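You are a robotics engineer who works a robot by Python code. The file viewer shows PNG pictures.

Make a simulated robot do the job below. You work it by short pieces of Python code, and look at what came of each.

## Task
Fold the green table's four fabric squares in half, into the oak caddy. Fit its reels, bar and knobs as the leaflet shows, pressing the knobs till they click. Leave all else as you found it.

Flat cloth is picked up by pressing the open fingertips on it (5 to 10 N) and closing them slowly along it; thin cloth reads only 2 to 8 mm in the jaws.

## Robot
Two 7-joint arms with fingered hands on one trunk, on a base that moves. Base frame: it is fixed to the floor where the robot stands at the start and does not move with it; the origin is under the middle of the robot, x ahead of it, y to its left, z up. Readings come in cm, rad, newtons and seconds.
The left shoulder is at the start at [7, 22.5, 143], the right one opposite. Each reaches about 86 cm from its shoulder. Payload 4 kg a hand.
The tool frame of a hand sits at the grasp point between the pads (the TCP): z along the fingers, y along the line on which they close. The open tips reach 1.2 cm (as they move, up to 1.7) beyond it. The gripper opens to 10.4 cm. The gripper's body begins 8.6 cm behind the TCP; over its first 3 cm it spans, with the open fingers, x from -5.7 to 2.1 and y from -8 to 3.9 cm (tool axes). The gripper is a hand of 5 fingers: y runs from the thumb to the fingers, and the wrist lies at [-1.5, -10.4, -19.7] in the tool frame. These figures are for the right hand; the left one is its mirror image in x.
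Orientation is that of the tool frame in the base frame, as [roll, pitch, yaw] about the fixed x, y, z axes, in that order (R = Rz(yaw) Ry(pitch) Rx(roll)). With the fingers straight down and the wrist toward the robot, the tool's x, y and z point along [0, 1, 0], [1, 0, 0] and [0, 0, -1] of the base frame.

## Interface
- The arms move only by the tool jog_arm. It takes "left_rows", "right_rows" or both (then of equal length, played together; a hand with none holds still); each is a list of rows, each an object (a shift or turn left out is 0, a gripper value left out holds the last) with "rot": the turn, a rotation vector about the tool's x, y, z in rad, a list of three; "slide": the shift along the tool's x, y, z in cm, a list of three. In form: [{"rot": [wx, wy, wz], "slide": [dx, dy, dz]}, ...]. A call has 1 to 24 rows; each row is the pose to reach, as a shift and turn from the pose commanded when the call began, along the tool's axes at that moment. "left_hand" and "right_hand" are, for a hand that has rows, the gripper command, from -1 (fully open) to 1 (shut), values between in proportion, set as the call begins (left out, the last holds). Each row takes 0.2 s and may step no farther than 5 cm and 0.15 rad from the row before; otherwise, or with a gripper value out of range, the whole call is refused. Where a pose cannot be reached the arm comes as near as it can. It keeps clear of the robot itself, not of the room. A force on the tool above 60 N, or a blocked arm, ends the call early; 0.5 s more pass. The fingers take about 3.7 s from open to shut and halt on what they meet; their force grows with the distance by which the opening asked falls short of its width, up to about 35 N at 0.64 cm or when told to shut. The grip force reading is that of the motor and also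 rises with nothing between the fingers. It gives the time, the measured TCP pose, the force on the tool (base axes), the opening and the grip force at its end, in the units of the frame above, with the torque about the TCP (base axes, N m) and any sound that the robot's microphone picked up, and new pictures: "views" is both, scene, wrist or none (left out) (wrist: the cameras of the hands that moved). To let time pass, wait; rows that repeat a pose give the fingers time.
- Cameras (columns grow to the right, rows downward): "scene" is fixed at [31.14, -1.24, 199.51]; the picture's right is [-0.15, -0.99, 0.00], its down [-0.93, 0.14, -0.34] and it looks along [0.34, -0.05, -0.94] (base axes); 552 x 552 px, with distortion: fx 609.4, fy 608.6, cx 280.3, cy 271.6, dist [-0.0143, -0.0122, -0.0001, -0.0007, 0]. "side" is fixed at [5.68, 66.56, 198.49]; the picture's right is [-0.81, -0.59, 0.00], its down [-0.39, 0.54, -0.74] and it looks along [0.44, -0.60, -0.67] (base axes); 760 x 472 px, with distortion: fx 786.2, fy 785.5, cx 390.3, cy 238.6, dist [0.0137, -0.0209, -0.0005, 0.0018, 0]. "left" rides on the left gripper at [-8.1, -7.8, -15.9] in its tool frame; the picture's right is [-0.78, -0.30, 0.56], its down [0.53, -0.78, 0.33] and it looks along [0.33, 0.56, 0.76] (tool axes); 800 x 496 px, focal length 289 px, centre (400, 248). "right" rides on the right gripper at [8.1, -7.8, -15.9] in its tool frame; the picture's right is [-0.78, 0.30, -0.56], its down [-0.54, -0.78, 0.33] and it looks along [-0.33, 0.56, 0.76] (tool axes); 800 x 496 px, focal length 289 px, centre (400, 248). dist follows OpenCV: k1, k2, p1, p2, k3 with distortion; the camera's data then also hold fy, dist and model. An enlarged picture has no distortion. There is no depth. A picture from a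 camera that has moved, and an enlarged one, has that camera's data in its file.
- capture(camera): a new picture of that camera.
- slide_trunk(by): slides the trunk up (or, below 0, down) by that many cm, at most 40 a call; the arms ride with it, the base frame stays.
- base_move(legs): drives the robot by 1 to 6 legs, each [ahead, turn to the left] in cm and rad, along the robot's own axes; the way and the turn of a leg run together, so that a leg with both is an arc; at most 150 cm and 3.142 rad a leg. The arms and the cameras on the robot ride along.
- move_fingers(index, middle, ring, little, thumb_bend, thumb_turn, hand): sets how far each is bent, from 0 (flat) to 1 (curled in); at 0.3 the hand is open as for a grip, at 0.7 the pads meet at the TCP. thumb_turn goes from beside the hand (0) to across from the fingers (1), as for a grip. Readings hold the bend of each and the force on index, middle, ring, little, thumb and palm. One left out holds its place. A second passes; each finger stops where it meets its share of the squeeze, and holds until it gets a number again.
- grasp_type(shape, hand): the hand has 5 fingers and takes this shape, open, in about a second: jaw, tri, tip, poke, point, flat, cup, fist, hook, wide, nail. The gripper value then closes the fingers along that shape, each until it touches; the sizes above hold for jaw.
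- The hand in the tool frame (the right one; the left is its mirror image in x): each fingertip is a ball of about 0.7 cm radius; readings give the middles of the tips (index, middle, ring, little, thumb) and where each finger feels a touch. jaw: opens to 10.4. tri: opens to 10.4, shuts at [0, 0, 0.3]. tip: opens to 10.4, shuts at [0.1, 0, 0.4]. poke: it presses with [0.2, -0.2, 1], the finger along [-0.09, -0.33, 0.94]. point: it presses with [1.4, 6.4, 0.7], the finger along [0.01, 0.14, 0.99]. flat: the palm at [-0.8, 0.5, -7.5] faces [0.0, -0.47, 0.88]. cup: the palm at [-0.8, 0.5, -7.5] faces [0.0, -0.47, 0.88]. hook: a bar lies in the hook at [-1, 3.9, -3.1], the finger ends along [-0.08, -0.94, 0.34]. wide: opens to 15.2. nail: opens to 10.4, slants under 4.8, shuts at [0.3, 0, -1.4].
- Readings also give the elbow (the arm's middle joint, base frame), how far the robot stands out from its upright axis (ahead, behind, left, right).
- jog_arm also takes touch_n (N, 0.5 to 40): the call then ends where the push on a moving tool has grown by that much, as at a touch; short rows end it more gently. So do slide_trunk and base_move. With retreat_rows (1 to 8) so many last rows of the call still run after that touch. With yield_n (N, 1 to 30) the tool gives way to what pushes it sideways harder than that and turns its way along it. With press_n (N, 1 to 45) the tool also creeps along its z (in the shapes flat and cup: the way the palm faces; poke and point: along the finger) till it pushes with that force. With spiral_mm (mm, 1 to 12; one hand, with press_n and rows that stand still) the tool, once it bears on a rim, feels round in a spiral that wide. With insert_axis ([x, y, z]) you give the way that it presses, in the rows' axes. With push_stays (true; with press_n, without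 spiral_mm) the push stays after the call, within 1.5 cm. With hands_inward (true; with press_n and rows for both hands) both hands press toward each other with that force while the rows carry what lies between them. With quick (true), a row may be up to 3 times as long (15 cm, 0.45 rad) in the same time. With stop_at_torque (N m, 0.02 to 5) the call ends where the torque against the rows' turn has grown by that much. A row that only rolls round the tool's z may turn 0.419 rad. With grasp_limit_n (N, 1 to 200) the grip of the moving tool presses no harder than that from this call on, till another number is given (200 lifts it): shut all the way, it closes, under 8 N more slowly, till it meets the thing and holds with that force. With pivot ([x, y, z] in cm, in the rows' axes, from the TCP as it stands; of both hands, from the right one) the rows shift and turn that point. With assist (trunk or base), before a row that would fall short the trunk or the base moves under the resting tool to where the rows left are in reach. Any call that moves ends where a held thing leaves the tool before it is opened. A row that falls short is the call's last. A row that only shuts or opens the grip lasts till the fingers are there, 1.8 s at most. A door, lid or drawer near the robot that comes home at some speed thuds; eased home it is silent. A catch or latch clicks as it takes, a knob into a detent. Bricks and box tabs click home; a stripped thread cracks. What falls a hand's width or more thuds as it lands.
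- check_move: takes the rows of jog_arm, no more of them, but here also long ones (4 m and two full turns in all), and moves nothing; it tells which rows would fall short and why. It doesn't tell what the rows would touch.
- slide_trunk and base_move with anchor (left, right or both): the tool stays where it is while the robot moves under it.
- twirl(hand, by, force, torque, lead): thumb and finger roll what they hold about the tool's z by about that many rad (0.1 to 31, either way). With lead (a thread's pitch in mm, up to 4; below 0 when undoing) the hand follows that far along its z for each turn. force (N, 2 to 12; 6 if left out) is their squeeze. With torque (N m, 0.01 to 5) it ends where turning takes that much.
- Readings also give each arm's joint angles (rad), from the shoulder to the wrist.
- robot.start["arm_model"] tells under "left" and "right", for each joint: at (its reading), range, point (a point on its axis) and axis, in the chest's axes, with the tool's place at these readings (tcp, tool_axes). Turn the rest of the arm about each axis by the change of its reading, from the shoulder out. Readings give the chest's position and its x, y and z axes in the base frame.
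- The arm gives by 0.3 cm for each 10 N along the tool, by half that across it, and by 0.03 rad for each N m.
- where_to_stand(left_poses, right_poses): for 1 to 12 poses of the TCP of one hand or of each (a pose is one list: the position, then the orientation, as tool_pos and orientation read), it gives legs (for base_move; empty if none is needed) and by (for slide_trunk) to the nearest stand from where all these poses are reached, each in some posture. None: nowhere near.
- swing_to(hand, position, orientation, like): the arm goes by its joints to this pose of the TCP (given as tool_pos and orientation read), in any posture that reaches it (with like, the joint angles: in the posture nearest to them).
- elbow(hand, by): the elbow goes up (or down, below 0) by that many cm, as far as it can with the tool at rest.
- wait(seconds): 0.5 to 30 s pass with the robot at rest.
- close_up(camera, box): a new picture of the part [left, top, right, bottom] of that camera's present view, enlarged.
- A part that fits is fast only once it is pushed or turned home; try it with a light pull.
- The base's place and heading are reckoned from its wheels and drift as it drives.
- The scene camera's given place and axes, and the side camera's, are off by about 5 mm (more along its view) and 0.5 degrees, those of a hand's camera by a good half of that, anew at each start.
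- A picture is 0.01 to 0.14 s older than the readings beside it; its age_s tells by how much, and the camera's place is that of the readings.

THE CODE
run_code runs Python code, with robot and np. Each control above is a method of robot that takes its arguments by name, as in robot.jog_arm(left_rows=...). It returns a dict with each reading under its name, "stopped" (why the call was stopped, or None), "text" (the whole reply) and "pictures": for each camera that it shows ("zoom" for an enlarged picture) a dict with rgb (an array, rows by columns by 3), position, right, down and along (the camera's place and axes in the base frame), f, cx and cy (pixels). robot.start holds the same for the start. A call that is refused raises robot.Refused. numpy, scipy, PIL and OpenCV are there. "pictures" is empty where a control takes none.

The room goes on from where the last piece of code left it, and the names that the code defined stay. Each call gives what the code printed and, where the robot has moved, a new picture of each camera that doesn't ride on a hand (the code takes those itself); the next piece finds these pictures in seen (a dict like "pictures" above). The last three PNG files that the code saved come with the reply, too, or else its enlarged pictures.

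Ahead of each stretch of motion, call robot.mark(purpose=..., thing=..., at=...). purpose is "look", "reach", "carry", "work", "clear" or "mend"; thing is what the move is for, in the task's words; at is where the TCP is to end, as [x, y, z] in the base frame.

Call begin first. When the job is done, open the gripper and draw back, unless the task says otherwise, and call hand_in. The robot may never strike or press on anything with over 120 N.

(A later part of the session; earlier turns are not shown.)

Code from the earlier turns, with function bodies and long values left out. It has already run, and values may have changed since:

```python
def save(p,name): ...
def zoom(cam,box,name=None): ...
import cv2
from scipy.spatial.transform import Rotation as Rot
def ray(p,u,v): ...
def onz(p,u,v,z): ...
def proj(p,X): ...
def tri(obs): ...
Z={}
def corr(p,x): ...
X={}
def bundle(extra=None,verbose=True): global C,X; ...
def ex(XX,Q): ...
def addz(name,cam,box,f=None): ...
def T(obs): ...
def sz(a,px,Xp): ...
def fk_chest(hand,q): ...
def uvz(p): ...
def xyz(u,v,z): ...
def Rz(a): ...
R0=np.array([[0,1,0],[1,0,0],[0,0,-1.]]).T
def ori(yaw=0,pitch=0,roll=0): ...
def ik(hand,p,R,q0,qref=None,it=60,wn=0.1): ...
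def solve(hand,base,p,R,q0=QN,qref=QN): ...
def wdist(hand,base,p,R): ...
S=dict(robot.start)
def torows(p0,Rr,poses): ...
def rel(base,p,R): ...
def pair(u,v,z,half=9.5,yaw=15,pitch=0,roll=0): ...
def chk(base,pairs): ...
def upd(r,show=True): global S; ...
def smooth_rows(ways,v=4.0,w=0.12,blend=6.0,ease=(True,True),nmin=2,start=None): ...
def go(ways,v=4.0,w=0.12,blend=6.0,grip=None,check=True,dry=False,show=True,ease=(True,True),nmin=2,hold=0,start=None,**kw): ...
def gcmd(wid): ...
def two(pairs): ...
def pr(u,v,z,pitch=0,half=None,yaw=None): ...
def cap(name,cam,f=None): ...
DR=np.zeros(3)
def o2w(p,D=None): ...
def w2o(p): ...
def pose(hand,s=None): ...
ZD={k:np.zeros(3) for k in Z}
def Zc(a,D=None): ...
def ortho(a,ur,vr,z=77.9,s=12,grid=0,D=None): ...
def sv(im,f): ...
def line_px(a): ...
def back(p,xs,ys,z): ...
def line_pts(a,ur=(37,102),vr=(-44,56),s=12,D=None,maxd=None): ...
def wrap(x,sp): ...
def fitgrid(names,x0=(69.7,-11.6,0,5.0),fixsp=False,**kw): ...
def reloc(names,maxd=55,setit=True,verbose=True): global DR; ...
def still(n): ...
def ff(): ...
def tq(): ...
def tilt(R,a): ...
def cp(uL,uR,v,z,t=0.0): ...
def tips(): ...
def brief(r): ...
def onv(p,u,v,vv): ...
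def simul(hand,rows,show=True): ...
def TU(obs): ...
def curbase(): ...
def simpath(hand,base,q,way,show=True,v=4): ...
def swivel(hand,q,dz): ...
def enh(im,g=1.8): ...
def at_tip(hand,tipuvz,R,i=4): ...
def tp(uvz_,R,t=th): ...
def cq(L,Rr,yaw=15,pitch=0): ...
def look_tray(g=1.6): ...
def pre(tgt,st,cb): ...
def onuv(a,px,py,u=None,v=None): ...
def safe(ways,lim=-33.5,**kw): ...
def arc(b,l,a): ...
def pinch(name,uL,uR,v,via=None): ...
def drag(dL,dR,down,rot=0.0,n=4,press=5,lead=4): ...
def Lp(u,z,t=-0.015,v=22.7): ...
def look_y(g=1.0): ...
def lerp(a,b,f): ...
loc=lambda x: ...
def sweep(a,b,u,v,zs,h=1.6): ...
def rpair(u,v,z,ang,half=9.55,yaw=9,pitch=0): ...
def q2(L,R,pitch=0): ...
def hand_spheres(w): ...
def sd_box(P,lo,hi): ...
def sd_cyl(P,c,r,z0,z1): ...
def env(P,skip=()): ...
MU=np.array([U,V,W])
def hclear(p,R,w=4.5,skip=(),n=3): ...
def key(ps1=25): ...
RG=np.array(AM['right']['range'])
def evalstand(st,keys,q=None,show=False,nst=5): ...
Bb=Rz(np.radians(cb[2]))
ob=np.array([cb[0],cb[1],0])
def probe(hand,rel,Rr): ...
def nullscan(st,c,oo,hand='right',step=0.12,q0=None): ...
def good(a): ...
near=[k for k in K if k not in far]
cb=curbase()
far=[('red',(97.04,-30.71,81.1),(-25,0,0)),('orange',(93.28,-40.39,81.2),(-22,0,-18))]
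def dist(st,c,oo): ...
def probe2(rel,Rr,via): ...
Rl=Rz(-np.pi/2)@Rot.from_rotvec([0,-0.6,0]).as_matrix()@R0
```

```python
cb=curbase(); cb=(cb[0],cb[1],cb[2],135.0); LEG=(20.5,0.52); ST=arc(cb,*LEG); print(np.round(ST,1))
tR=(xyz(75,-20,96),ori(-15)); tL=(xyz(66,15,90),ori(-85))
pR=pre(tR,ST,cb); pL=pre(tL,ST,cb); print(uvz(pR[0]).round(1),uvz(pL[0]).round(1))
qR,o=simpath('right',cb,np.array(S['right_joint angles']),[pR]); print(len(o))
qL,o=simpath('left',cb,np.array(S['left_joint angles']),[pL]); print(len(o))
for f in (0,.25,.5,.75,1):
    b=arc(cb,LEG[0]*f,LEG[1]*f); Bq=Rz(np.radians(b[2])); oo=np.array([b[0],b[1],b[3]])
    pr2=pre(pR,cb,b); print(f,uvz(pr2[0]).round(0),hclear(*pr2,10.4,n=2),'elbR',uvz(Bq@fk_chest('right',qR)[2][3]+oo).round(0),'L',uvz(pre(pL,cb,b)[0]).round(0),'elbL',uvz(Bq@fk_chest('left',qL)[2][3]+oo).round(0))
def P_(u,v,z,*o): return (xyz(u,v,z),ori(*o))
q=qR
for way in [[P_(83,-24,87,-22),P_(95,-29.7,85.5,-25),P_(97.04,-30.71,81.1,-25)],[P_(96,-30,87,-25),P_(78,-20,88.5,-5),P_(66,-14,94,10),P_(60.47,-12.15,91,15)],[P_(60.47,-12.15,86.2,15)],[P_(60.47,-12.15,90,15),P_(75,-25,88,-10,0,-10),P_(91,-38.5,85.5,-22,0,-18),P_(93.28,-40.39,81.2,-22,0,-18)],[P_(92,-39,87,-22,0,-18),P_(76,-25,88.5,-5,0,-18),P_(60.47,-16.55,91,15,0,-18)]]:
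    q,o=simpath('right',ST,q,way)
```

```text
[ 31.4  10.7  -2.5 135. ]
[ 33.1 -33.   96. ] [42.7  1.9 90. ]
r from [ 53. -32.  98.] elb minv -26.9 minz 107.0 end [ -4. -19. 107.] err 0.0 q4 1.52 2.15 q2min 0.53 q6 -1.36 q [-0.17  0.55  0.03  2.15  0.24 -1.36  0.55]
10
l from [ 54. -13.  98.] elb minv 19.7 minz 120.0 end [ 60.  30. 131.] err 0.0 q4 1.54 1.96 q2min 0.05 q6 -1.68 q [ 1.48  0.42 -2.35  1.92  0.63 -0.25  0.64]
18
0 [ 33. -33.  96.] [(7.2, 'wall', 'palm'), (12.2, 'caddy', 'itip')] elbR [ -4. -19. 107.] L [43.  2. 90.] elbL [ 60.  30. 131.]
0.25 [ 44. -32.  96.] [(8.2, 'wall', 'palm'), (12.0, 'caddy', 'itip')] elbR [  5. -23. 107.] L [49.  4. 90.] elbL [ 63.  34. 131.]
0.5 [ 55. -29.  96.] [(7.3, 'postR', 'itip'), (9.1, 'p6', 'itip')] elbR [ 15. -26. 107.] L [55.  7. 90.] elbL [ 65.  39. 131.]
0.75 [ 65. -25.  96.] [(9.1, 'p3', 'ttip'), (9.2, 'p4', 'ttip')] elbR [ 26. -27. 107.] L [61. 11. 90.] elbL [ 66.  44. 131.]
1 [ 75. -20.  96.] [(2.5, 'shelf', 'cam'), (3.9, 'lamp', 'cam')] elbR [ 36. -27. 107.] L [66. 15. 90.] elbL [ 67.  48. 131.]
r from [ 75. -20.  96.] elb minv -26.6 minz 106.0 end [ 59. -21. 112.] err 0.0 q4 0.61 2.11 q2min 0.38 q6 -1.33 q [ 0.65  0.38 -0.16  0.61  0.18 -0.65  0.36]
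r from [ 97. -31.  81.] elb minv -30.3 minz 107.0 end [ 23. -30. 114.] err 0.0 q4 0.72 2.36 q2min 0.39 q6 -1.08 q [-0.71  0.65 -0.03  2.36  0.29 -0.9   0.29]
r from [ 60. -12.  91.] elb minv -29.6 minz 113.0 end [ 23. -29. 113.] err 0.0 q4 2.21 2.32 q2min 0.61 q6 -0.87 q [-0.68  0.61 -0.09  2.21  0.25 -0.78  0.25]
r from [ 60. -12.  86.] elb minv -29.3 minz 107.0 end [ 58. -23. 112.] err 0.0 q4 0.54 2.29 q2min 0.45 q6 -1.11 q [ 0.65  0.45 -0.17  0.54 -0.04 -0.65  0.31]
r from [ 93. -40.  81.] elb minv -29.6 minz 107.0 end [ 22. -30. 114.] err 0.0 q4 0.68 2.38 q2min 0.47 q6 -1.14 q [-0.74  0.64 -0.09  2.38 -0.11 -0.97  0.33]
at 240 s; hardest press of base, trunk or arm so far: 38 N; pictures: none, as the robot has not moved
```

```python
def campose(hand,p,R):
    s=-1 if hand=='left' else 1
    return {'position':p+R@[8.1*s,-7.8,-15.9],'right':R@[-0.78,0.30*s,-0.56*s],'down':R@[-0.54*s,-0.78,0.33],'along':R@[-0.33*s,0.56,0.76],'f':289,'cx':400,'cy':248}
for c,o_ in [((66,10,88),(-70,25,0)),((62,10,86),(-70,25,0)),((62,12,86),(-60,30,0)),((60,12,85),(-70,10,0)),((64,14,86),(-55,35,0)),((62,14,86),(-55,20,0))]:
    tL=(xyz(*c),ori(*o_)); pL=pre(tL,ST,cb)
    qL,o=simpath('left',cb,np.array(S['left_joint angles']),[pL],show=False)
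    Bq=Rz(np.radians(ST[2])); oo=np.array([ST[0],ST[1],ST[3]]); cp_=campose('left',*tL)
    print(c,o_,len(o),'err',o[:,6].max().round(2),'elb',uvz(Bq@fk_chest('left',qL)[2][3]+oo).round(0),qL.round(1),'cam',uvz(cp_['position']).round(0),proj(cp_,np.array([X['postL'],X['postR'],X['holeL'],X['orange']])).round(0).tolist())
```

```text
(66, 10, 88) (-70, 25, 0) 16 err 0.0 elb [ 59.  53. 118.] [ 0.9  0.6 -2.   1.8 -0.8 -0.3  1.7] cam [54. 20. 99.] [[484.0, 118.0], [491.0, 45.0], [380.0, 247.0], [382.0, 166.0]]
(62, 10, 86) (-70, 25, 0) 16 err 0.0 elb [ 59.  53. 117.] [ 0.9  0.6 -2.1  1.9 -1.  -0.4  1.8] cam [50. 20. 97.] [[438.0, 125.0], [463.0, 51.0], [355.0, 247.0], [365.0, 167.0]]
(62, 12, 86) (-60, 30, 0) 15 err 0.0 elb [ 59.  53. 117.] [ 1.   0.6 -2.3  1.9 -1.1 -0.7  2.1] cam [48. 21. 96.] [[478.0, 110.0], [523.0, 32.0], [391.0, 229.0], [413.0, 152.0]]
(60, 12, 85) (-70, 10, 0) 16 err 0.0 elb [ 62.  51. 120.] [ 1.1  0.5 -2.2  2.  -0.3 -0.5  1.4] cam [49. 19. 99.] [[390.0, 80.0], [409.0, -25.0], [314.0, 208.0], [312.0, 114.0]]
(64, 14, 86) (-55, 35, 0) 14 err 0.0 elb [ 59.  53. 117.] [ 0.9  0.6 -2.3  1.8 -1.3 -0.8  2.2] cam [48. 22. 95.] [[525.0, 93.0], [577.0, 20.0], [425.0, 220.0], [451.0, 148.0]]
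(62, 14, 86) (-55, 20, 0) 14 err 0.0 elb [ 59.  53. 118.] [ 1.   0.6 -2.2  2.  -0.7 -0.7  1.8] cam [48. 20. 98.] [[485.0, 63.0], [535.0, -46.0], [387.0, 185.0], [406.0, 96.0]]
at 240 s; hardest press of base, trunk or arm so far: 38 N; pictures: none, as the robot has not moved
```

```python
robot.mark(purpose='reach',thing='red reel',at=xyz(74,-20,96).tolist())
upd(robot.slide_trunk(by=135-S['chest position'][2]),False)
cb=curbase(); ST=arc(cb,*LEG)
tR=(xyz(73,-20,96),ori(-15)); tL=(xyz(66,13,88),ori(-70,25))
safe({'right':[pre(tR,ST,cb)],'left':[pre(tL,ST,cb)]},v=4,w=0.13,grip={'right':gcmd(4.6),'left':gcmd(2.4)})
print(np.round(S['left_joint angles'],2),np.round(S['right_joint angles'],2))
for h in('left','right'): print(h,'elbow after drive',uvz(pre((o2w(S[h+'_elbow']),np.eye(3)),curbase(),ST)[0]).round(0))
```

```text
right elbow min v -26.8 min z 106.9 end elbow [ -6. -18. 107.] wrist min v -35.3 maxerr 0.0 q [-0.24  0.52  0.07  2.21  0.23 -1.36  0.53]
t 245.5 stopped: None | base [12.33, 16.64, -0.575] chest z 135.05 {'hardest press of base, trunk or arm so far': '38 N', 'stops so far': 1}
   left [41.79  0.34 88.15] F [-1.0, 0.6, 1.1] w 2.4 g 0.1 elb [ 56.  42. 118.]
   right [ 31.4  -32.    96.12] F [-0.4, 0.1, 0.1] w 4.55 g 0.0 elb [ -6. -18. 107.]
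[ 0.89  0.72 -1.91  1.86 -0.87 -0.18  1.72] [-0.24  0.52  0.07  2.21  0.23 -1.36  0.52]
left elbow after drive [ 56.  56. 118.]
right elbow after drive [ 34. -26. 107.]
at 246 s; hardest press of base, trunk or arm so far: 38 N; pictures: scene, side
```

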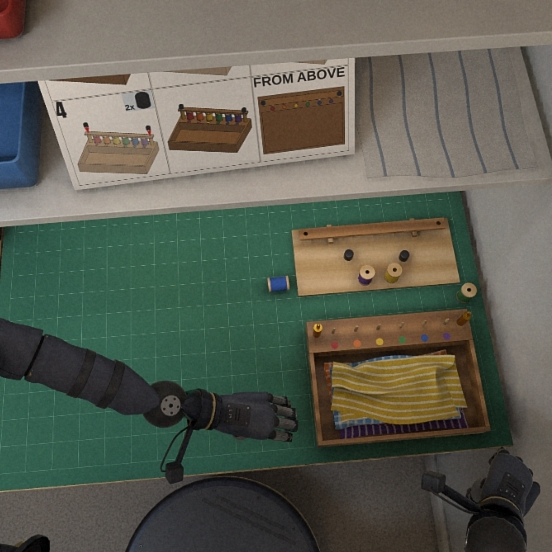

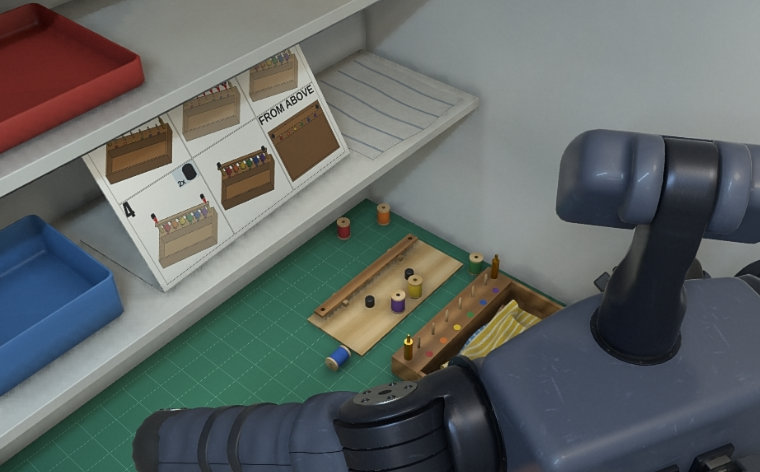

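```python
addz('tr','scene',[300,300,500,460]); sv(enh(Z['tr']['rgb'],1.4),'a.png')
addz('bs','scene',[253,259,303,309],'b.png'); addz('bd','side',[305,336,373,378],'c.png')
addz('ref1','scene',[280,205,490,350]); addz('ref2','side',[290,195,520,380])
```

```text
at 246 s; hardest press of base, trunk or arm so far: 38 N; pictures: a.png, b.png, c.png
```

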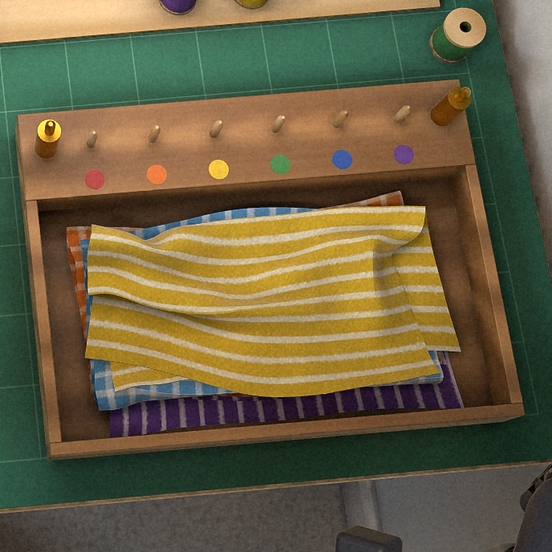

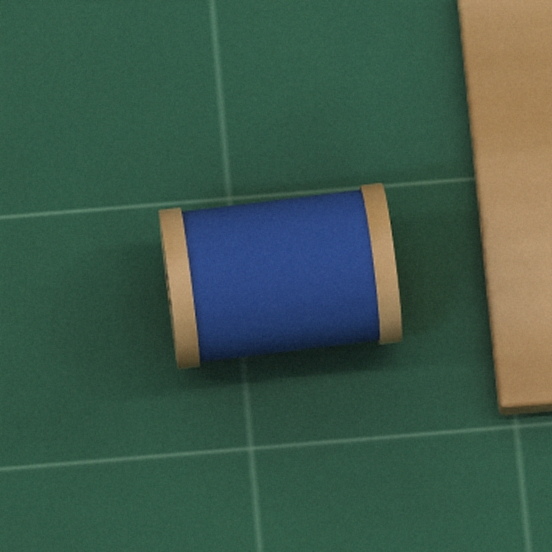

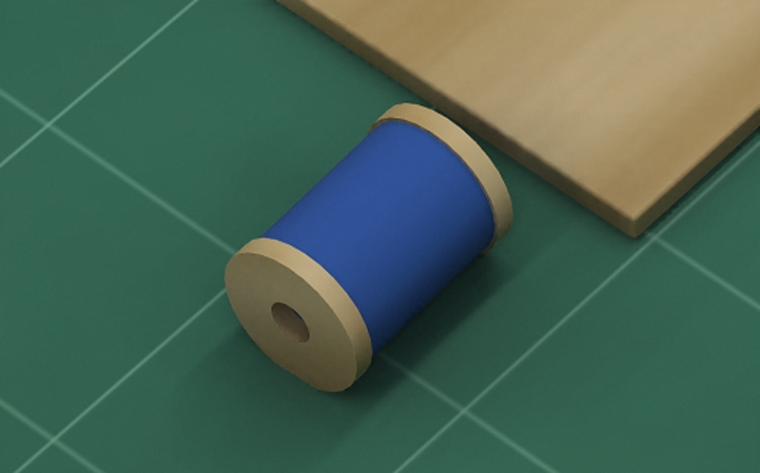

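```python
c4=np.array([uvz(onz(Zc('bs'),*p,79.39)) for p in [(160,210),(178,368),(383,184),(402,342)]]); print(c4.round(2))
bl=(c4[0]+c4[1])/2; br=(c4[2]+c4[3])/2; print(bl.round(2),br.round(2),np.linalg.norm(bl-br),np.degrees(np.arctan2(br[0]-bl[0],bl[1]-br[1])),uvz(onz(Zc('bd'),290,321,79.39)).round(2))
robot.mark(purpose='reach',thing='red reel',at=xyz(73,-20,96).tolist())
upd(robot.base_move(legs=[list(LEG)]))
cap('t1','left','a.png'); cap('t2','right','b.png')
reloc(['t1','t2'])
print(curbase(),[uvz(pose(h)[0]).round(1) for h in('left','right')])
```

```text
[[73.97 -0.29 79.39]
 [70.83 -0.39 79.39]
 [74.14 -4.51 79.39]
 [70.99 -4.59 79.39]]
[72.4  -0.34 79.39] [72.56 -4.55 79.39] 4.210479525549797 2.2735684555124847 [72.42 -0.27 79.39]
t 251.3 stopped: stopped in leg 1: the robot was blocked (the scanner: something stands in the base's way); the commanded pose is now the measured one | base [26.68, 11.02, -0.185] chest z 135.05 {'hardest press of base, trunk or arm so far': '38 N', 'stops so far': 2}
   left [60.76  8.66 88.17] F [-2.4, -1.2, -1.2] w 2.4 g 0.0 elb [ 58.  52. 118.]
   right [ 63.42 -25.16  96.12] F [-1.6, 0.3, 0.8] w 4.55 g 0.1 elb [ 24. -26. 107.]
reloc ['t1', 't2'] 5077 5154 D [-0.342 -0.079  0.012] inl 0.77 change at caddy [-0.08  0.17]
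(np.float64(26.331196395622797), np.float64(11.210557475933697), np.float64(-9.81015632065267), np.float64(135.05)) [array([60.6,  8.8, 88.2]), array([ 63.4, -25. ,  96.1])]
at 251 s; hardest press of base, trunk or arm so far: 38 N; pictures: scene, side, a.png, b.png
```

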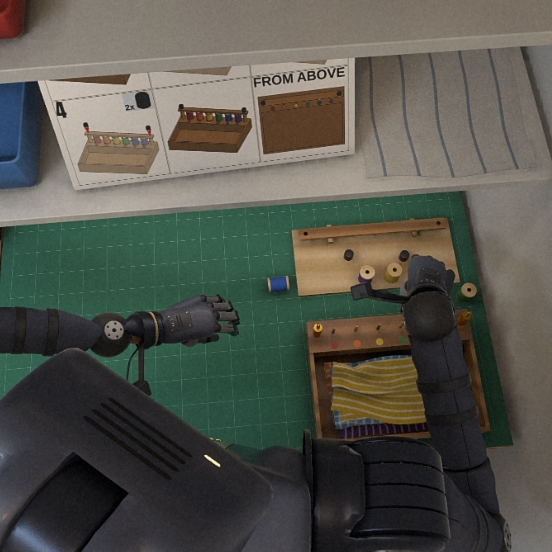

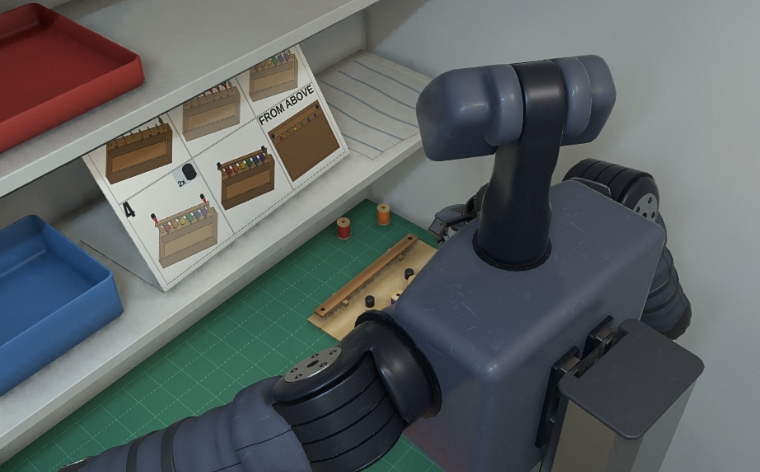

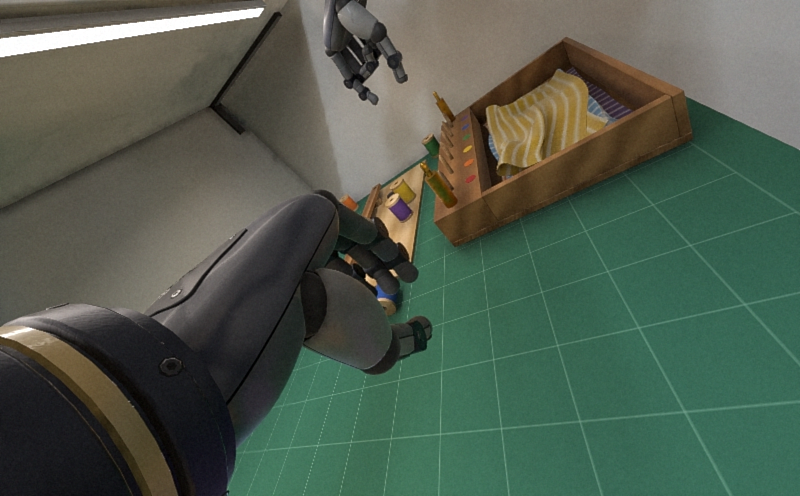

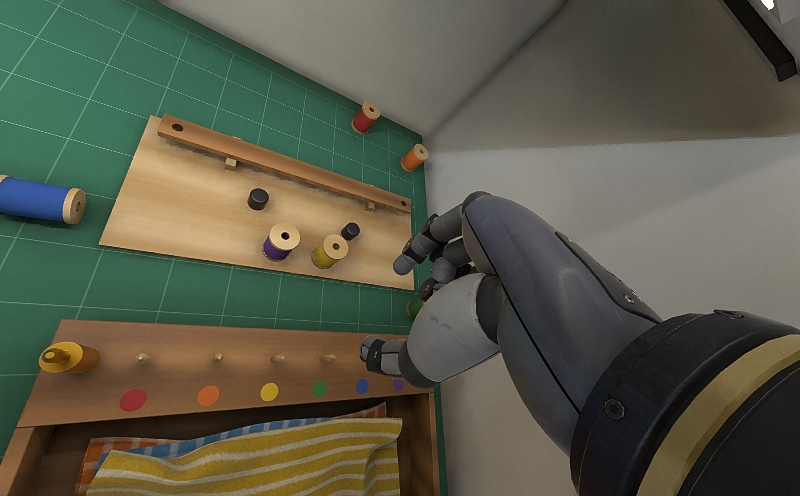

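```python
cb=curbase()
print([k[0] for k in far+near])
for a in (0.25,0.35,0.45):
    st=arc(cb,0,a); sh=uvz(Rz(np.radians(st[2]))@[7,-22.5,0]+[st[0],st[1],0])
    print(a,np.round(st[:3],1),'sh',sh[:2].round(1))
    for cz in (128,132,135,138): print('    ',cz,[float(dist((*st[:3],cz),c,oo)) for nm,c,oo in far],[len(good(nullscan((*st[:3],cz),c,oo))) for nm,c,oo in far+near],min(dist((*st[:3],cz),c,oo) for nm,c,oo in near))
    for h in('right','left'):
        q=np.array(S[h+'_joint angles']); p,R=pose(h)
        for f in np.linspace(0.1,1,10):
            b=arc(cb,0,a*f); B=Rz(np.radians(b[2])); oo=np.array([b[0],b[1],b[3]]); q,e,pts=ik(h,B.T@(p-oo),B.T@R,q)
        print('   ',h,'anchored',round(e,2),uvz(B@pts[3]+oo).round(0),q.round(2))
```

```text
['red', 'orange', 'p1', 'p2', 'blue', 'p5', 'purple', 'p6', 'green', 'p4', 'yel', 'p3', 'bar', 'barp', 'kL', 'pL', 'kR', 'pR']
0.25 [26.3 11.2  4.5] sh [35.7 -8.3]
     128 [61.2, 61.6] [33, 37, 0, 0, 10, 7, 8, 7, 9, 0, 8, 7, 10, 0, 9, 0, 9, 10] 23.9
     132 [63.1, 63.5] [36, 47, 7, 0, 13, 7, 9, 7, 10, 6, 8, 6, 12, 7, 10, 0, 9, 9] 27.2
     135 [64.6, 65.1] [0, 0, 7, 6, 19, 7, 10, 7, 10, 7, 9, 6, 14, 7, 12, 7, 10, 9] 29.8
     138 [66.2, 66.7] [0, 0, 8, 7, 30, 8, 14, 7, 11, 6, 10, 7, 28, 7, 18, 7, 11, 8] 32.4
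    right anchored 0.0 [ 23. -26. 110.] [-0.62  0.47  0.45  2.31  0.3  -1.25  0.57]
    left anchored 0.0 [ 52.  52. 118.] [ 0.99  0.45 -1.97  1.7  -0.82 -0.03  1.73]
0.35 [26.3 11.2 10.2] sh [37.8 -7.2]
     128 [59.8, 60.4] [36, 44, 0, 0, 11, 6, 8, 4, 10, 0, 8, 0, 10, 0, 9, 0, 9, 9] 23.1
     132 [61.8, 62.4] [38, 47, 0, 0, 14, 7, 9, 5, 10, 6, 8, 5, 12, 5, 10, 0, 10, 8] 26.5
     135 [63.3, 63.9] [49, 48, 7, 6, 20, 7, 9, 6, 11, 6, 9, 6, 14, 5, 12, 6, 11, 8] 29.1
     138 [65.0, 65.6] [0, 0, 7, 7, 31, 8, 14, 8, 11, 7, 10, 7, 26, 6, 18, 7, 12, 7] 31.8
    right anchored 0.0 [ 22. -26. 112.] [-0.76  0.41  0.59  2.33  0.34 -1.18  0.58]
    left anchored 0.0 [ 50.  52. 117.] [ 1.    0.35 -1.97  1.63 -0.82  0.04  1.73]
0.45 [26.3 11.2 16. ] sh [39.7 -5.9]
     128 [58.7, 59.5] [40, 49, 0, 0, 11, 5, 8, 0, 10, 0, 8, 0, 11, 0, 9, 0, 9, 5] 22.7
     132 [60.7, 61.4] [49, 48, 0, 0, 15, 6, 9, 1, 10, 1, 8, 1, 12, 0, 11, 0, 11, 4] 26.1
     135 [62.3, 63.0] [49, 48, 5, 3, 24, 6, 9, 2, 11, 3, 9, 1, 15, 1, 13, 6, 11, 5] 28.8
     138 [64.0, 64.7] [49, 0, 7, 7, 32, 10, 16, 3, 12, 4, 10, 3, 33, 1, 20, 7, 12, 4] 31.5
    right anchored 0.0 [ 22. -25. 114.] [-0.89  0.33  0.72  2.34  0.39 -1.11  0.58]
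    left anchored 0.0 [ 48.  51. 117.] [ 1.    0.24 -1.96  1.55 -0.82  0.11  1.72]
at 251 s; hardest press of base, trunk or arm so far: 38 N; pictures: none, as the robot has not moved
```

```python
robot.mark(purpose='reach',thing='red reel',at=pose('right')[0].tolist())
upd(robot.base_move(legs=[[0,0.35]],anchor='both'))
cap('t1','left','a.png'); cap('t2','right','b.png')
reloc(['t1','t2'])
print(curbase(),[uvz(pose(h)[0]).round(1) for h in('left','right')],np.round(S['right_joint angles'],2))
```

```text
t 255.1 stopped: None | base [26.93, 11.28, 0.165] chest z 135.05 {'hardest press of base, trunk or arm so far': '38 N', 'stops so far': 2}
   left [60.62  8.82 88.15] F [-1.8, 1.8, -0.6] w 2.4 g 0.0 elb [ 51.  52. 117.]
   right [ 63.32 -24.99  96.11] F [-0.4, 1.3, 0.0] w 4.55 g 0.1 elb [ 22. -25. 112.]
reloc ['t1', 't2'] 5027 5108 D [-0.313 -0.184  0.015] inl 0.74 change at caddy [0.09 0.07]
(np.float64(26.31825833569583), np.float64(11.160909327151781), np.float64(10.384049173047602), np.float64(135.05)) [array([60.6,  8.9, 88.2]), array([ 63.4, -24.9,  96.1])] [-0.75  0.4   0.6   2.33  0.35 -1.19  0.56]
at 255 s; hardest press of base, trunk or arm so far: 38 N; pictures: scene, side, a.png, b.png
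```

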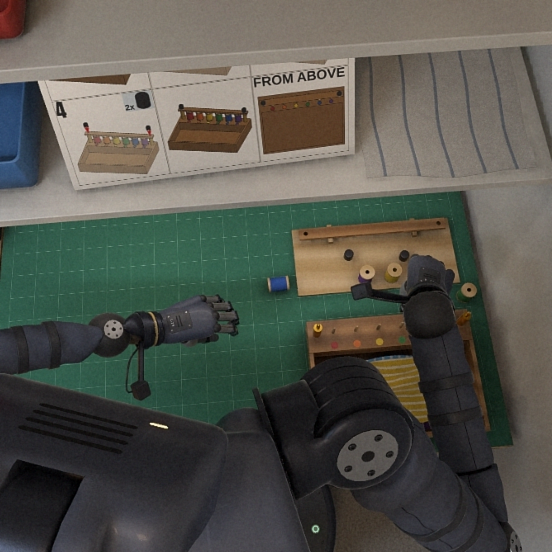

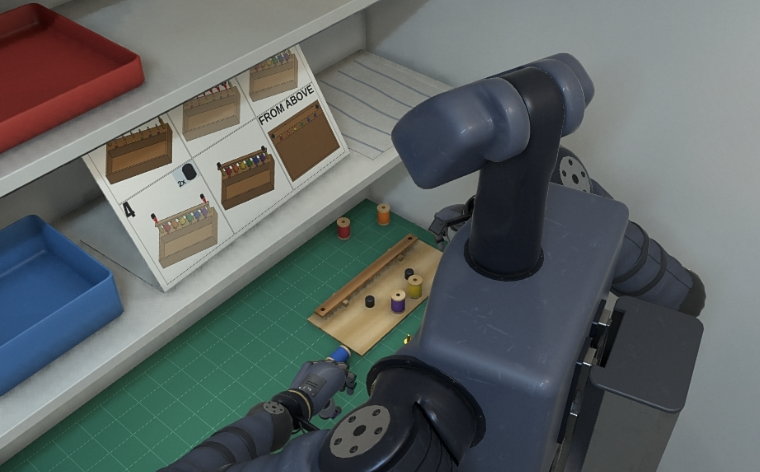

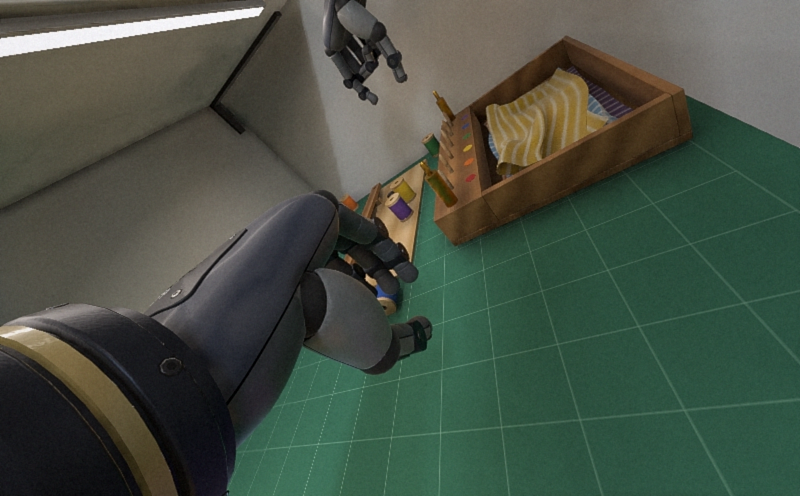

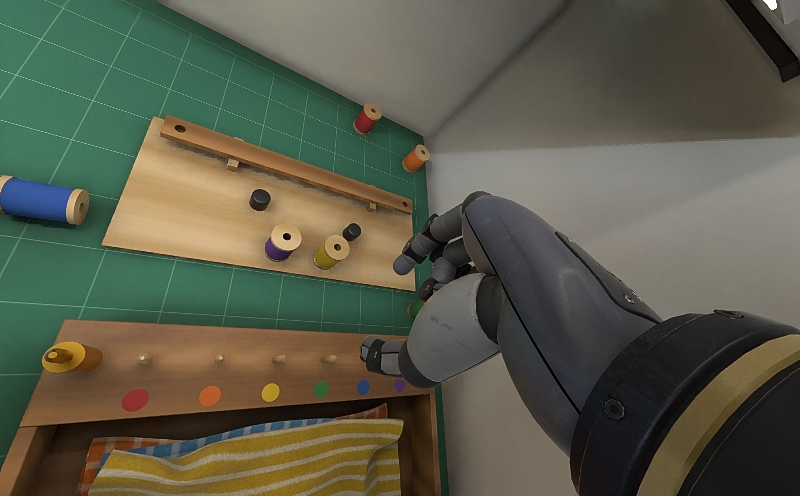

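```python
def circ(c,r,ax=None,n=48):
    ax=np.array([0,0,1.]) if ax is None else np.asarray(ax,float)/np.linalg.norm(ax)
    a=np.cross(ax,[1,0.1,0.05]); a/=np.linalg.norm(a); b=np.cross(ax,a); t=np.linspace(0,2*np.pi,n)
    return np.asarray(c)+r*(np.cos(t)[:,None]*a+np.sin(t)[:,None]*b)
def zat(name,cam,pts,marg=2.5,minw=90):
    """zoom on world points"""
    cap('_',cam); pz=Zc('_'); pts=np.atleast_2d(pts); px=proj(pz,pts); d=((pts-pz['position'])@pz['along']).mean()
    m=marg*pz['f']/d; lo=px.min(0)-m; hi=px.max(0)+m; H,Wd=np.asarray(pz['rgb']).shape[:2]
    w=max(hi[0]-lo[0],(hi[1]-lo[1])*Wd/H,minw); w=min(w,Wd); h=w*H/Wd; c=(lo+hi)/2
    c=np.clip(c,[w/2,h/2],[Wd-w/2,H-h/2])
    addz(name,cam,[int(c[0]-w/2),int(c[1]-h/2),int(c[0]+w/2),int(c[1]+h/2)]); ZD[name]=DR.copy()
def draw(name,curves,f=None,g=1.3,col=(0,255,255)):
    im=enh(np.asarray(Z[name]['rgb']),g).copy(); pz=Zc(name)
    for c in curves:
        q=proj(pz,np.atleast_2d(c))-0.5
        if len(q)==1: cv2.drawMarker(im,tuple(int(round(x)) for x in q[0]),col,cv2.MARKER_CROSS,7,1)
        else:
            for x in q: cv2.circle(im,(int(round(x[0]*16)),int(round(x[1]*16))),12,col,-1,cv2.LINE_AA,4)
    if f: sv(im,f)
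    return im
def reelc(top,ax=(0,0,1)):
    ax=np.array(ax,float)/np.linalg.norm(ax); return [circ(top,1.525,ax,36),circ(top,0.44,ax,14),circ(top-4.2*ax,1.525,ax,36)]
def pegc(k): return [X[k],circ(X[k]-[0,0,3.06],0.3,n=12)]
zat('z1','right',[X['postL'],X['p3'],X['dred']]); draw('z1',sum([pegc('p%d'%i) for i in(1,2,3,4)],[])+[circ(X['postL'],.35,n=12),circ(X['dred'],.7,n=16),circ(X['dor'],.7,n=16),circ(X['dye'],.7,n=16)],'a.png')
zat('z2','right',[X['purple'],X['yellow'],X['knobL'],X['knobR']]); draw('z2',reelc(X['purple'])+reelc(X['yellow'])+[circ(X['knobL'],1.02,n=20),circ(X['knobR'],1.02,n=20)],'b.png')
zat('z3','right',[X['red'],X['orange']],5); draw('z3',reelc(X['red'])+reelc(X['orange']),'c.png')
```

```text
at 255 s; hardest press of base, trunk or arm so far: 38 N; pictures: a.png, b.png, c.png
```

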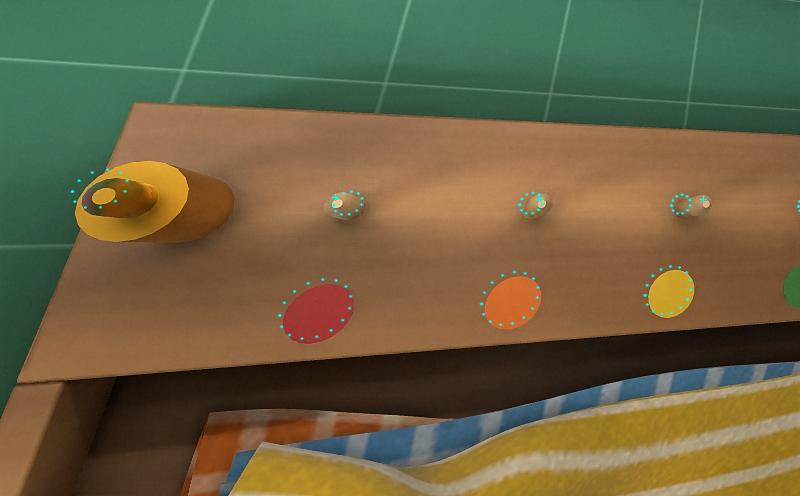

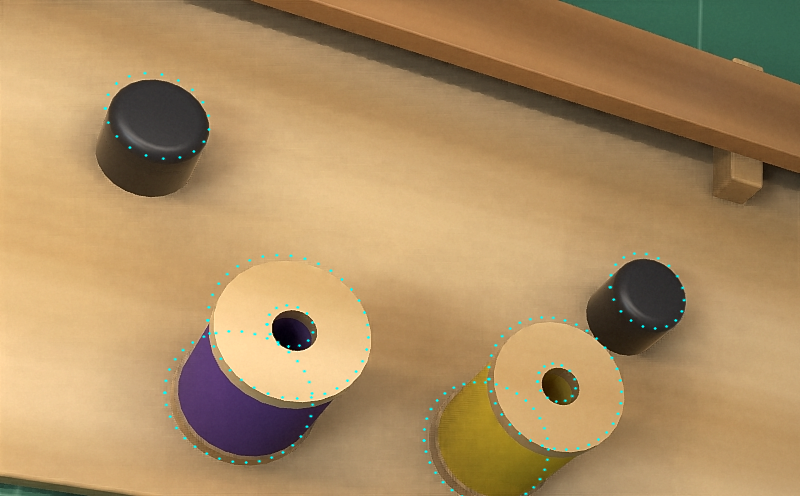

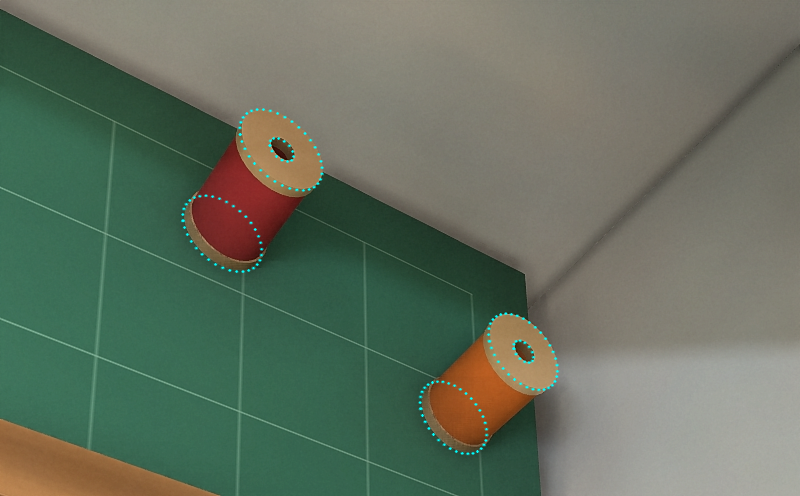

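```python
def armclear(pts):
    # pts uvz of joints
    segs=[(pts[1],pts[3],6.3,'upper'),(pts[3],pts[3],6.7,'elbow'),(pts[4],pts[5],5.0,'fore')]
    o=[]
    for a,b,r,nm in segs:
        P=a+(b-a)*np.linspace(0,1,10)[:,None]
        o+=[(round(float(v.min()-r),1),k,nm) for k,v in env(P).items()]
    return min(o)
def plan(way,st=None,q=None,w=4.5,skip=(),hand='right',show=True,v=4,blend=4,wv=0.12,held=None,start=None):
    st=curbase() if st is None else st; q=np.array(S[hand+'_joint angles']) if q is None else q
    B=Rz(np.radians(st[2])); o=np.array([st[0],st[1],st[3]])
    p,R,_,_=fk_chest(hand,q); s0=(B@p+o,B@R) if start is None else start
    rows=smooth_rows({hand:way},v=v,w=wv,blend=blend,start={hand:s0})[hand]; hc=[];ac=[];es=[];mg=[];q2=[];hl=[]
    for rw in rows:
        pp=s0[0]+s0[1]@np.array(rw['slide']); RR=s0[1]@Rot.from_rotvec(rw['rot']).as_matrix()
        q,e,pts=ik(hand,B.T@(pp-o),B.T@RR,q); w_=np.array([uvz(B@x+o) for x in pts])
        hc.append(hclear(pp,RR,w,skip,1)[0]); ac.append(armclear(w_)); es.append(e); m=np.minimum(q-RG[:,0],RG[:,1]-q); mg.append((round(float(m.min()),2),int(m.argmin())+1)); q2.append(q[1])
        if held is not None:
            P=(pp+held[:,:3]@RR.T)@MU.T; hl.append(min((round(float((x-held[:,3]).min()),1),k) for k,x in env(P,skip).items()))
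    if show: print(len(rows),'rows err %.2f'%max(es),'hand',min(hc),'arm',min(ac),'jmargin',min(mg),'q2min %.2f'%min(q2),'elb',w_[3].round(0),'q',q.round(2),*(['held',min(hl)] if hl else []))
    return q
cb=curbase()
for cz in (129,131,132.5):
    print('cz',cz); st=(*cb[:3],cz); q=np.array(S['right_joint angles'])
    for way,sk in [([P_(72,-25,88.5,-15),P_(80,-26.5,86.5,-20),P_(96,-30.2,86,-25),P_(97.04,-30.71,81.1,-25)],('red',)),
                ([P_(96.5,-30.4,87,-25),P_(80,-19,88,0),P_(68,-14,92,28),P_(60.47,-12.15,90.5,38),P_(60.47,-12.15,86.2,38)],('red','p1')),
                ([P_(60.47,-12.15,90,38),P_(70,-22,89.5,10,0,-8),P_(78,-28,86.5,-10,0,-14),P_(92,-39.4,85.5,-22,0,-18),P_(93.28,-40.39,81.2,-22,0,-18)],('orange','red')),
                ([P_(92.5,-39.5,87,-22,0,-18),P_(79,-27,88,5,0,-18),P_(68,-19,91.5,35,0,-18),P_(60.47,-16.55,90.5,45,0,-18),P_(60.47,-16.55,86.2,45,0,-18)],('orange','red','p2'))]:
        q=plan(way,st,q,skip=sk)
```

```text
cz 129
12 rows err 0.00 hand (1.5, 'back', 'iPIP') arm (1.9, 'lamp', 'fore') jmargin (0.21, 4) q2min 0.43 elb [ 57. -22. 106.] q [ 0.51  0.61  0.01  0.83  0.3  -0.83  0.37]
15 rows err 0.00 hand (1.1, 'lamp', 'wrist') arm (0.7, 'lamp', 'fore') jmargin (0.15, 4) q2min 0.62 elb [ 26. -33. 112.] q [-0.89  0.7   0.33  2.28  0.85 -0.79 -0.25]
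16 rows err 0.00 hand (1.2, 'postL', 'itip') arm (2.5, 'lamp', 'fore') jmargin (0.16, 4) q2min 0.65 elb [ 56. -24. 107.] q [ 0.48  0.68  0.03  0.77  0.12 -0.83  0.25]
15 rows err 0.00 hand (1.5, 'p1', 'iDIP') arm (1.2, 'lamp', 'fore') jmargin (0.06, 1) q2min 0.69 elb [ 23. -33. 115.] q [-1.05  0.7   0.36  2.31  0.57 -0.6  -0.34]
cz 131
12 rows err 0.00 hand (1.5, 'back', 'iPIP') arm (1.9, 'lamp', 'fore') jmargin (0.22, 4) q2min 0.42 elb [ 58. -21. 108.] q [ 0.53  0.58  0.02  0.73  0.28 -0.76  0.35]
15 rows err 0.00 hand (1.1, 'lamp', 'wrist') arm (0.7, 'lamp', 'fore') jmargin (0.2, 4) q2min 0.59 elb [ 26. -33. 114.] q [-0.88  0.72  0.27  2.22  0.82 -0.73 -0.24]
16 rows err 0.00 hand (1.2, 'postL', 'itip') arm (2.5, 'lamp', 'fore') jmargin (0.21, 4) q2min 0.61 elb [ 57. -23. 109.] q [ 0.52  0.64  0.04  0.67  0.08 -0.75  0.24]
15 rows err 0.00 hand (1.5, 'p1', 'iDIP') arm (1.2, 'lamp', 'fore') jmargin (0.08, 1) q2min 0.66 elb [ 24. -33. 117.] q [-1.02  0.71  0.3   2.25  0.53 -0.55 -0.32]
cz 132.5
12 rows err 0.00 hand (1.5, 'back', 'iPIP') arm (1.9, 'lamp', 'fore') jmargin (0.22, 4) q2min 0.42 elb [ 58. -20. 110.] q [ 0.56  0.56  0.02  0.65  0.27 -0.7   0.33]
15 rows err 0.00 hand (1.1, 'lamp', 'wrist') arm (0.7, 'lamp', 'fore') jmargin (0.24, 4) q2min 0.58 elb [ 27. -33. 115.] q [-0.86  0.73  0.22  2.18  0.8  -0.68 -0.24]
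16 rows err 0.00 hand (1.2, 'postL', 'itip') arm (2.5, 'lamp', 'fore') jmargin (0.25, 4) q2min 0.58 elb [ 58. -22. 111.] q [ 0.56  0.62  0.05  0.57  0.04 -0.68  0.24]
15 rows err 0.00 hand (1.5, 'p1', 'iDIP') arm (1.2, 'lamp', 'fore') jmargin (0.11, 1) q2min 0.63 elb [ 24. -33. 117.] q [-1.    0.71  0.25  2.2   0.5  -0.52 -0.31]
at 255 s; hardest press of base, trunk or arm so far: 38 N; pictures: none, as the robot has not moved
```

```python
q=np.array(S['right_joint angles'])
for way,sk in [([P_(72,-25,88,-15),P_(80,-26.5,86,-20),P_(96,-30.2,85.5,-25),P_(97.04,-30.71,81.1,-25)],('red',)),
            ([P_(96.3,-30.3,86,-25),P_(78,-19,87,0),P_(68,-14,92,20),P_(60.47,-12.15,90.5,25),P_(60.47,-12.15,86.2,25)],('red','p1')),
            ([P_(60.47,-12.15,90,25),P_(70,-22,89,5,0,-8),P_(78,-28,86,-10,0,-14),P_(92,-39.4,85.3,-22,0,-18),P_(93.28,-40.39,81.2,-22,0,-18)],('orange','red')),
            ([P_(92.5,-39.5,86,-22,0,-18),P_(78,-27,87.5,5,0,-18),P_(68,-19,91.5,25,0,-18),P_(60.47,-16.55,90.5,30,0,-18),P_(60.47,-16.55,86.2,30,0,-18)],('orange','red','p2'))]:
    q=plan(way,None,q,skip=sk)
go({'right':[P_(72,-25,88,-15),P_(80,-26.5,86,-20),P_(96,-30.2,85.5,-25),P_(97.04,-30.71,81.1,-25)]},dry=True,blend=4);
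go({'right':[P_(72,-25,88,-15),P_(80,-26.5,86,-20),P_(92,-39.4,85.3,-22,0,-18),P_(93.28,-40.39,81.2,-22,0,-18)]},dry=True,blend=4);
```

```text
12 rows err 0.00 hand (1.5, 'back', 'iPIP') arm (1.8, 'lamp', 'fore') jmargin (0.22, 4) q2min 0.41 elb [ 60. -19. 114.] q [ 0.64  0.54  0.03  0.45  0.26 -0.57  0.27]
15 rows err 0.00 hand (1.7, 'back', 'iPIP') arm (1.5, 'lamp', 'fore') jmargin (0.26, 4) q2min 0.55 elb [ 25. -30. 115.] q [-0.82  0.6   0.16  2.15  0.52 -0.68  0.03]
15 rows err 0.00 hand (1.5, 'wall', 'lPIP') arm (1.5, 'lamp', 'fore') jmargin (0.26, 4) q2min 0.55 elb [ 61. -21. 115.] q [ 0.68  0.6   0.02  0.3  -0.02 -0.51  0.24]
14 rows err 0.00 hand (1.8, 'wall', 'lPIP') arm (1.8, 'lamp', 'fore') jmargin (0.24, 1) q2min 0.53 elb [ 22. -29. 116.] q [-0.89  0.53  0.18  2.17  0.17 -0.63 -0.02]
12 rows: every row is in reach
13 rows: every row is in reach
at 255 s; hardest press of base, trunk or arm so far: 38 N; pictures: scene, side
```

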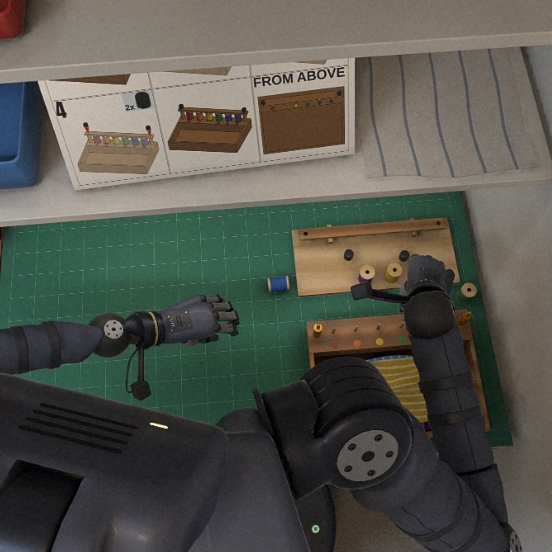

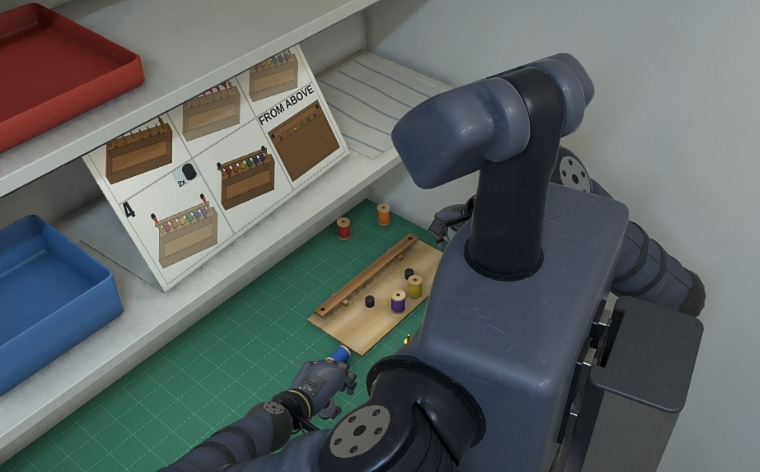

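```python
def mv(way,**kw):
    kw.setdefault('blend',4)
    r=safe({'right':way},show=False,**kw)
    p,R=pose('right'); print('t',r['time_s'],'stop',r.get('stopped'),'| R',uvz(p).round(2),'F',r['right_wrist_force'],'w',r['right_gripper_width'],'g',r['right_grasp_force'],'elb',uvz(o2w(r['right_elbow'])).round(0),'cz',r['chest position'][2],'q',np.round(r['right_joint angles'],2),{k:v for k,v in r.items() if 'sound' in k or 'hardest' in k})
    return r
robot.mark(purpose='reach',thing='red reel',at=xyz(97.04,-30.71,81.1).tolist())
mv([P_(72,-25,88,-15),P_(80,-26.5,86,-20),P_(94.5,-29.6,85.2,-25)])
zat('z1','right',[X['red'],X['red']-[0,0,4]],4); draw('z1',reelc(X['red']),'a.png')
cap('t1','left','b.png'); cap('t2','right','c.png')
```

```text
right elbow min v -26.2 min z 107.2 end elbow [ 54. -21. 110.] wrist min v -26.5 maxerr 0.0 q [ 0.39  0.57  0.09  0.95  0.24 -0.85  0.4 ]
t 258.4 stop None | R [ 94.62 -29.63  85.16] F [-1.9, -1.2, 0.5] w 4.55 g 0.0 elb [ 54. -21. 110.] cz 135.05 q [ 0.4   0.56  0.11  0.94  0.24 -0.85  0.38] {'hardest press of base, trunk or arm so far': '38 N'}
at 258 s; hardest press of base, trunk or arm so far: 38 N; pictures: scene, side, a.png, b.png, c.png
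```

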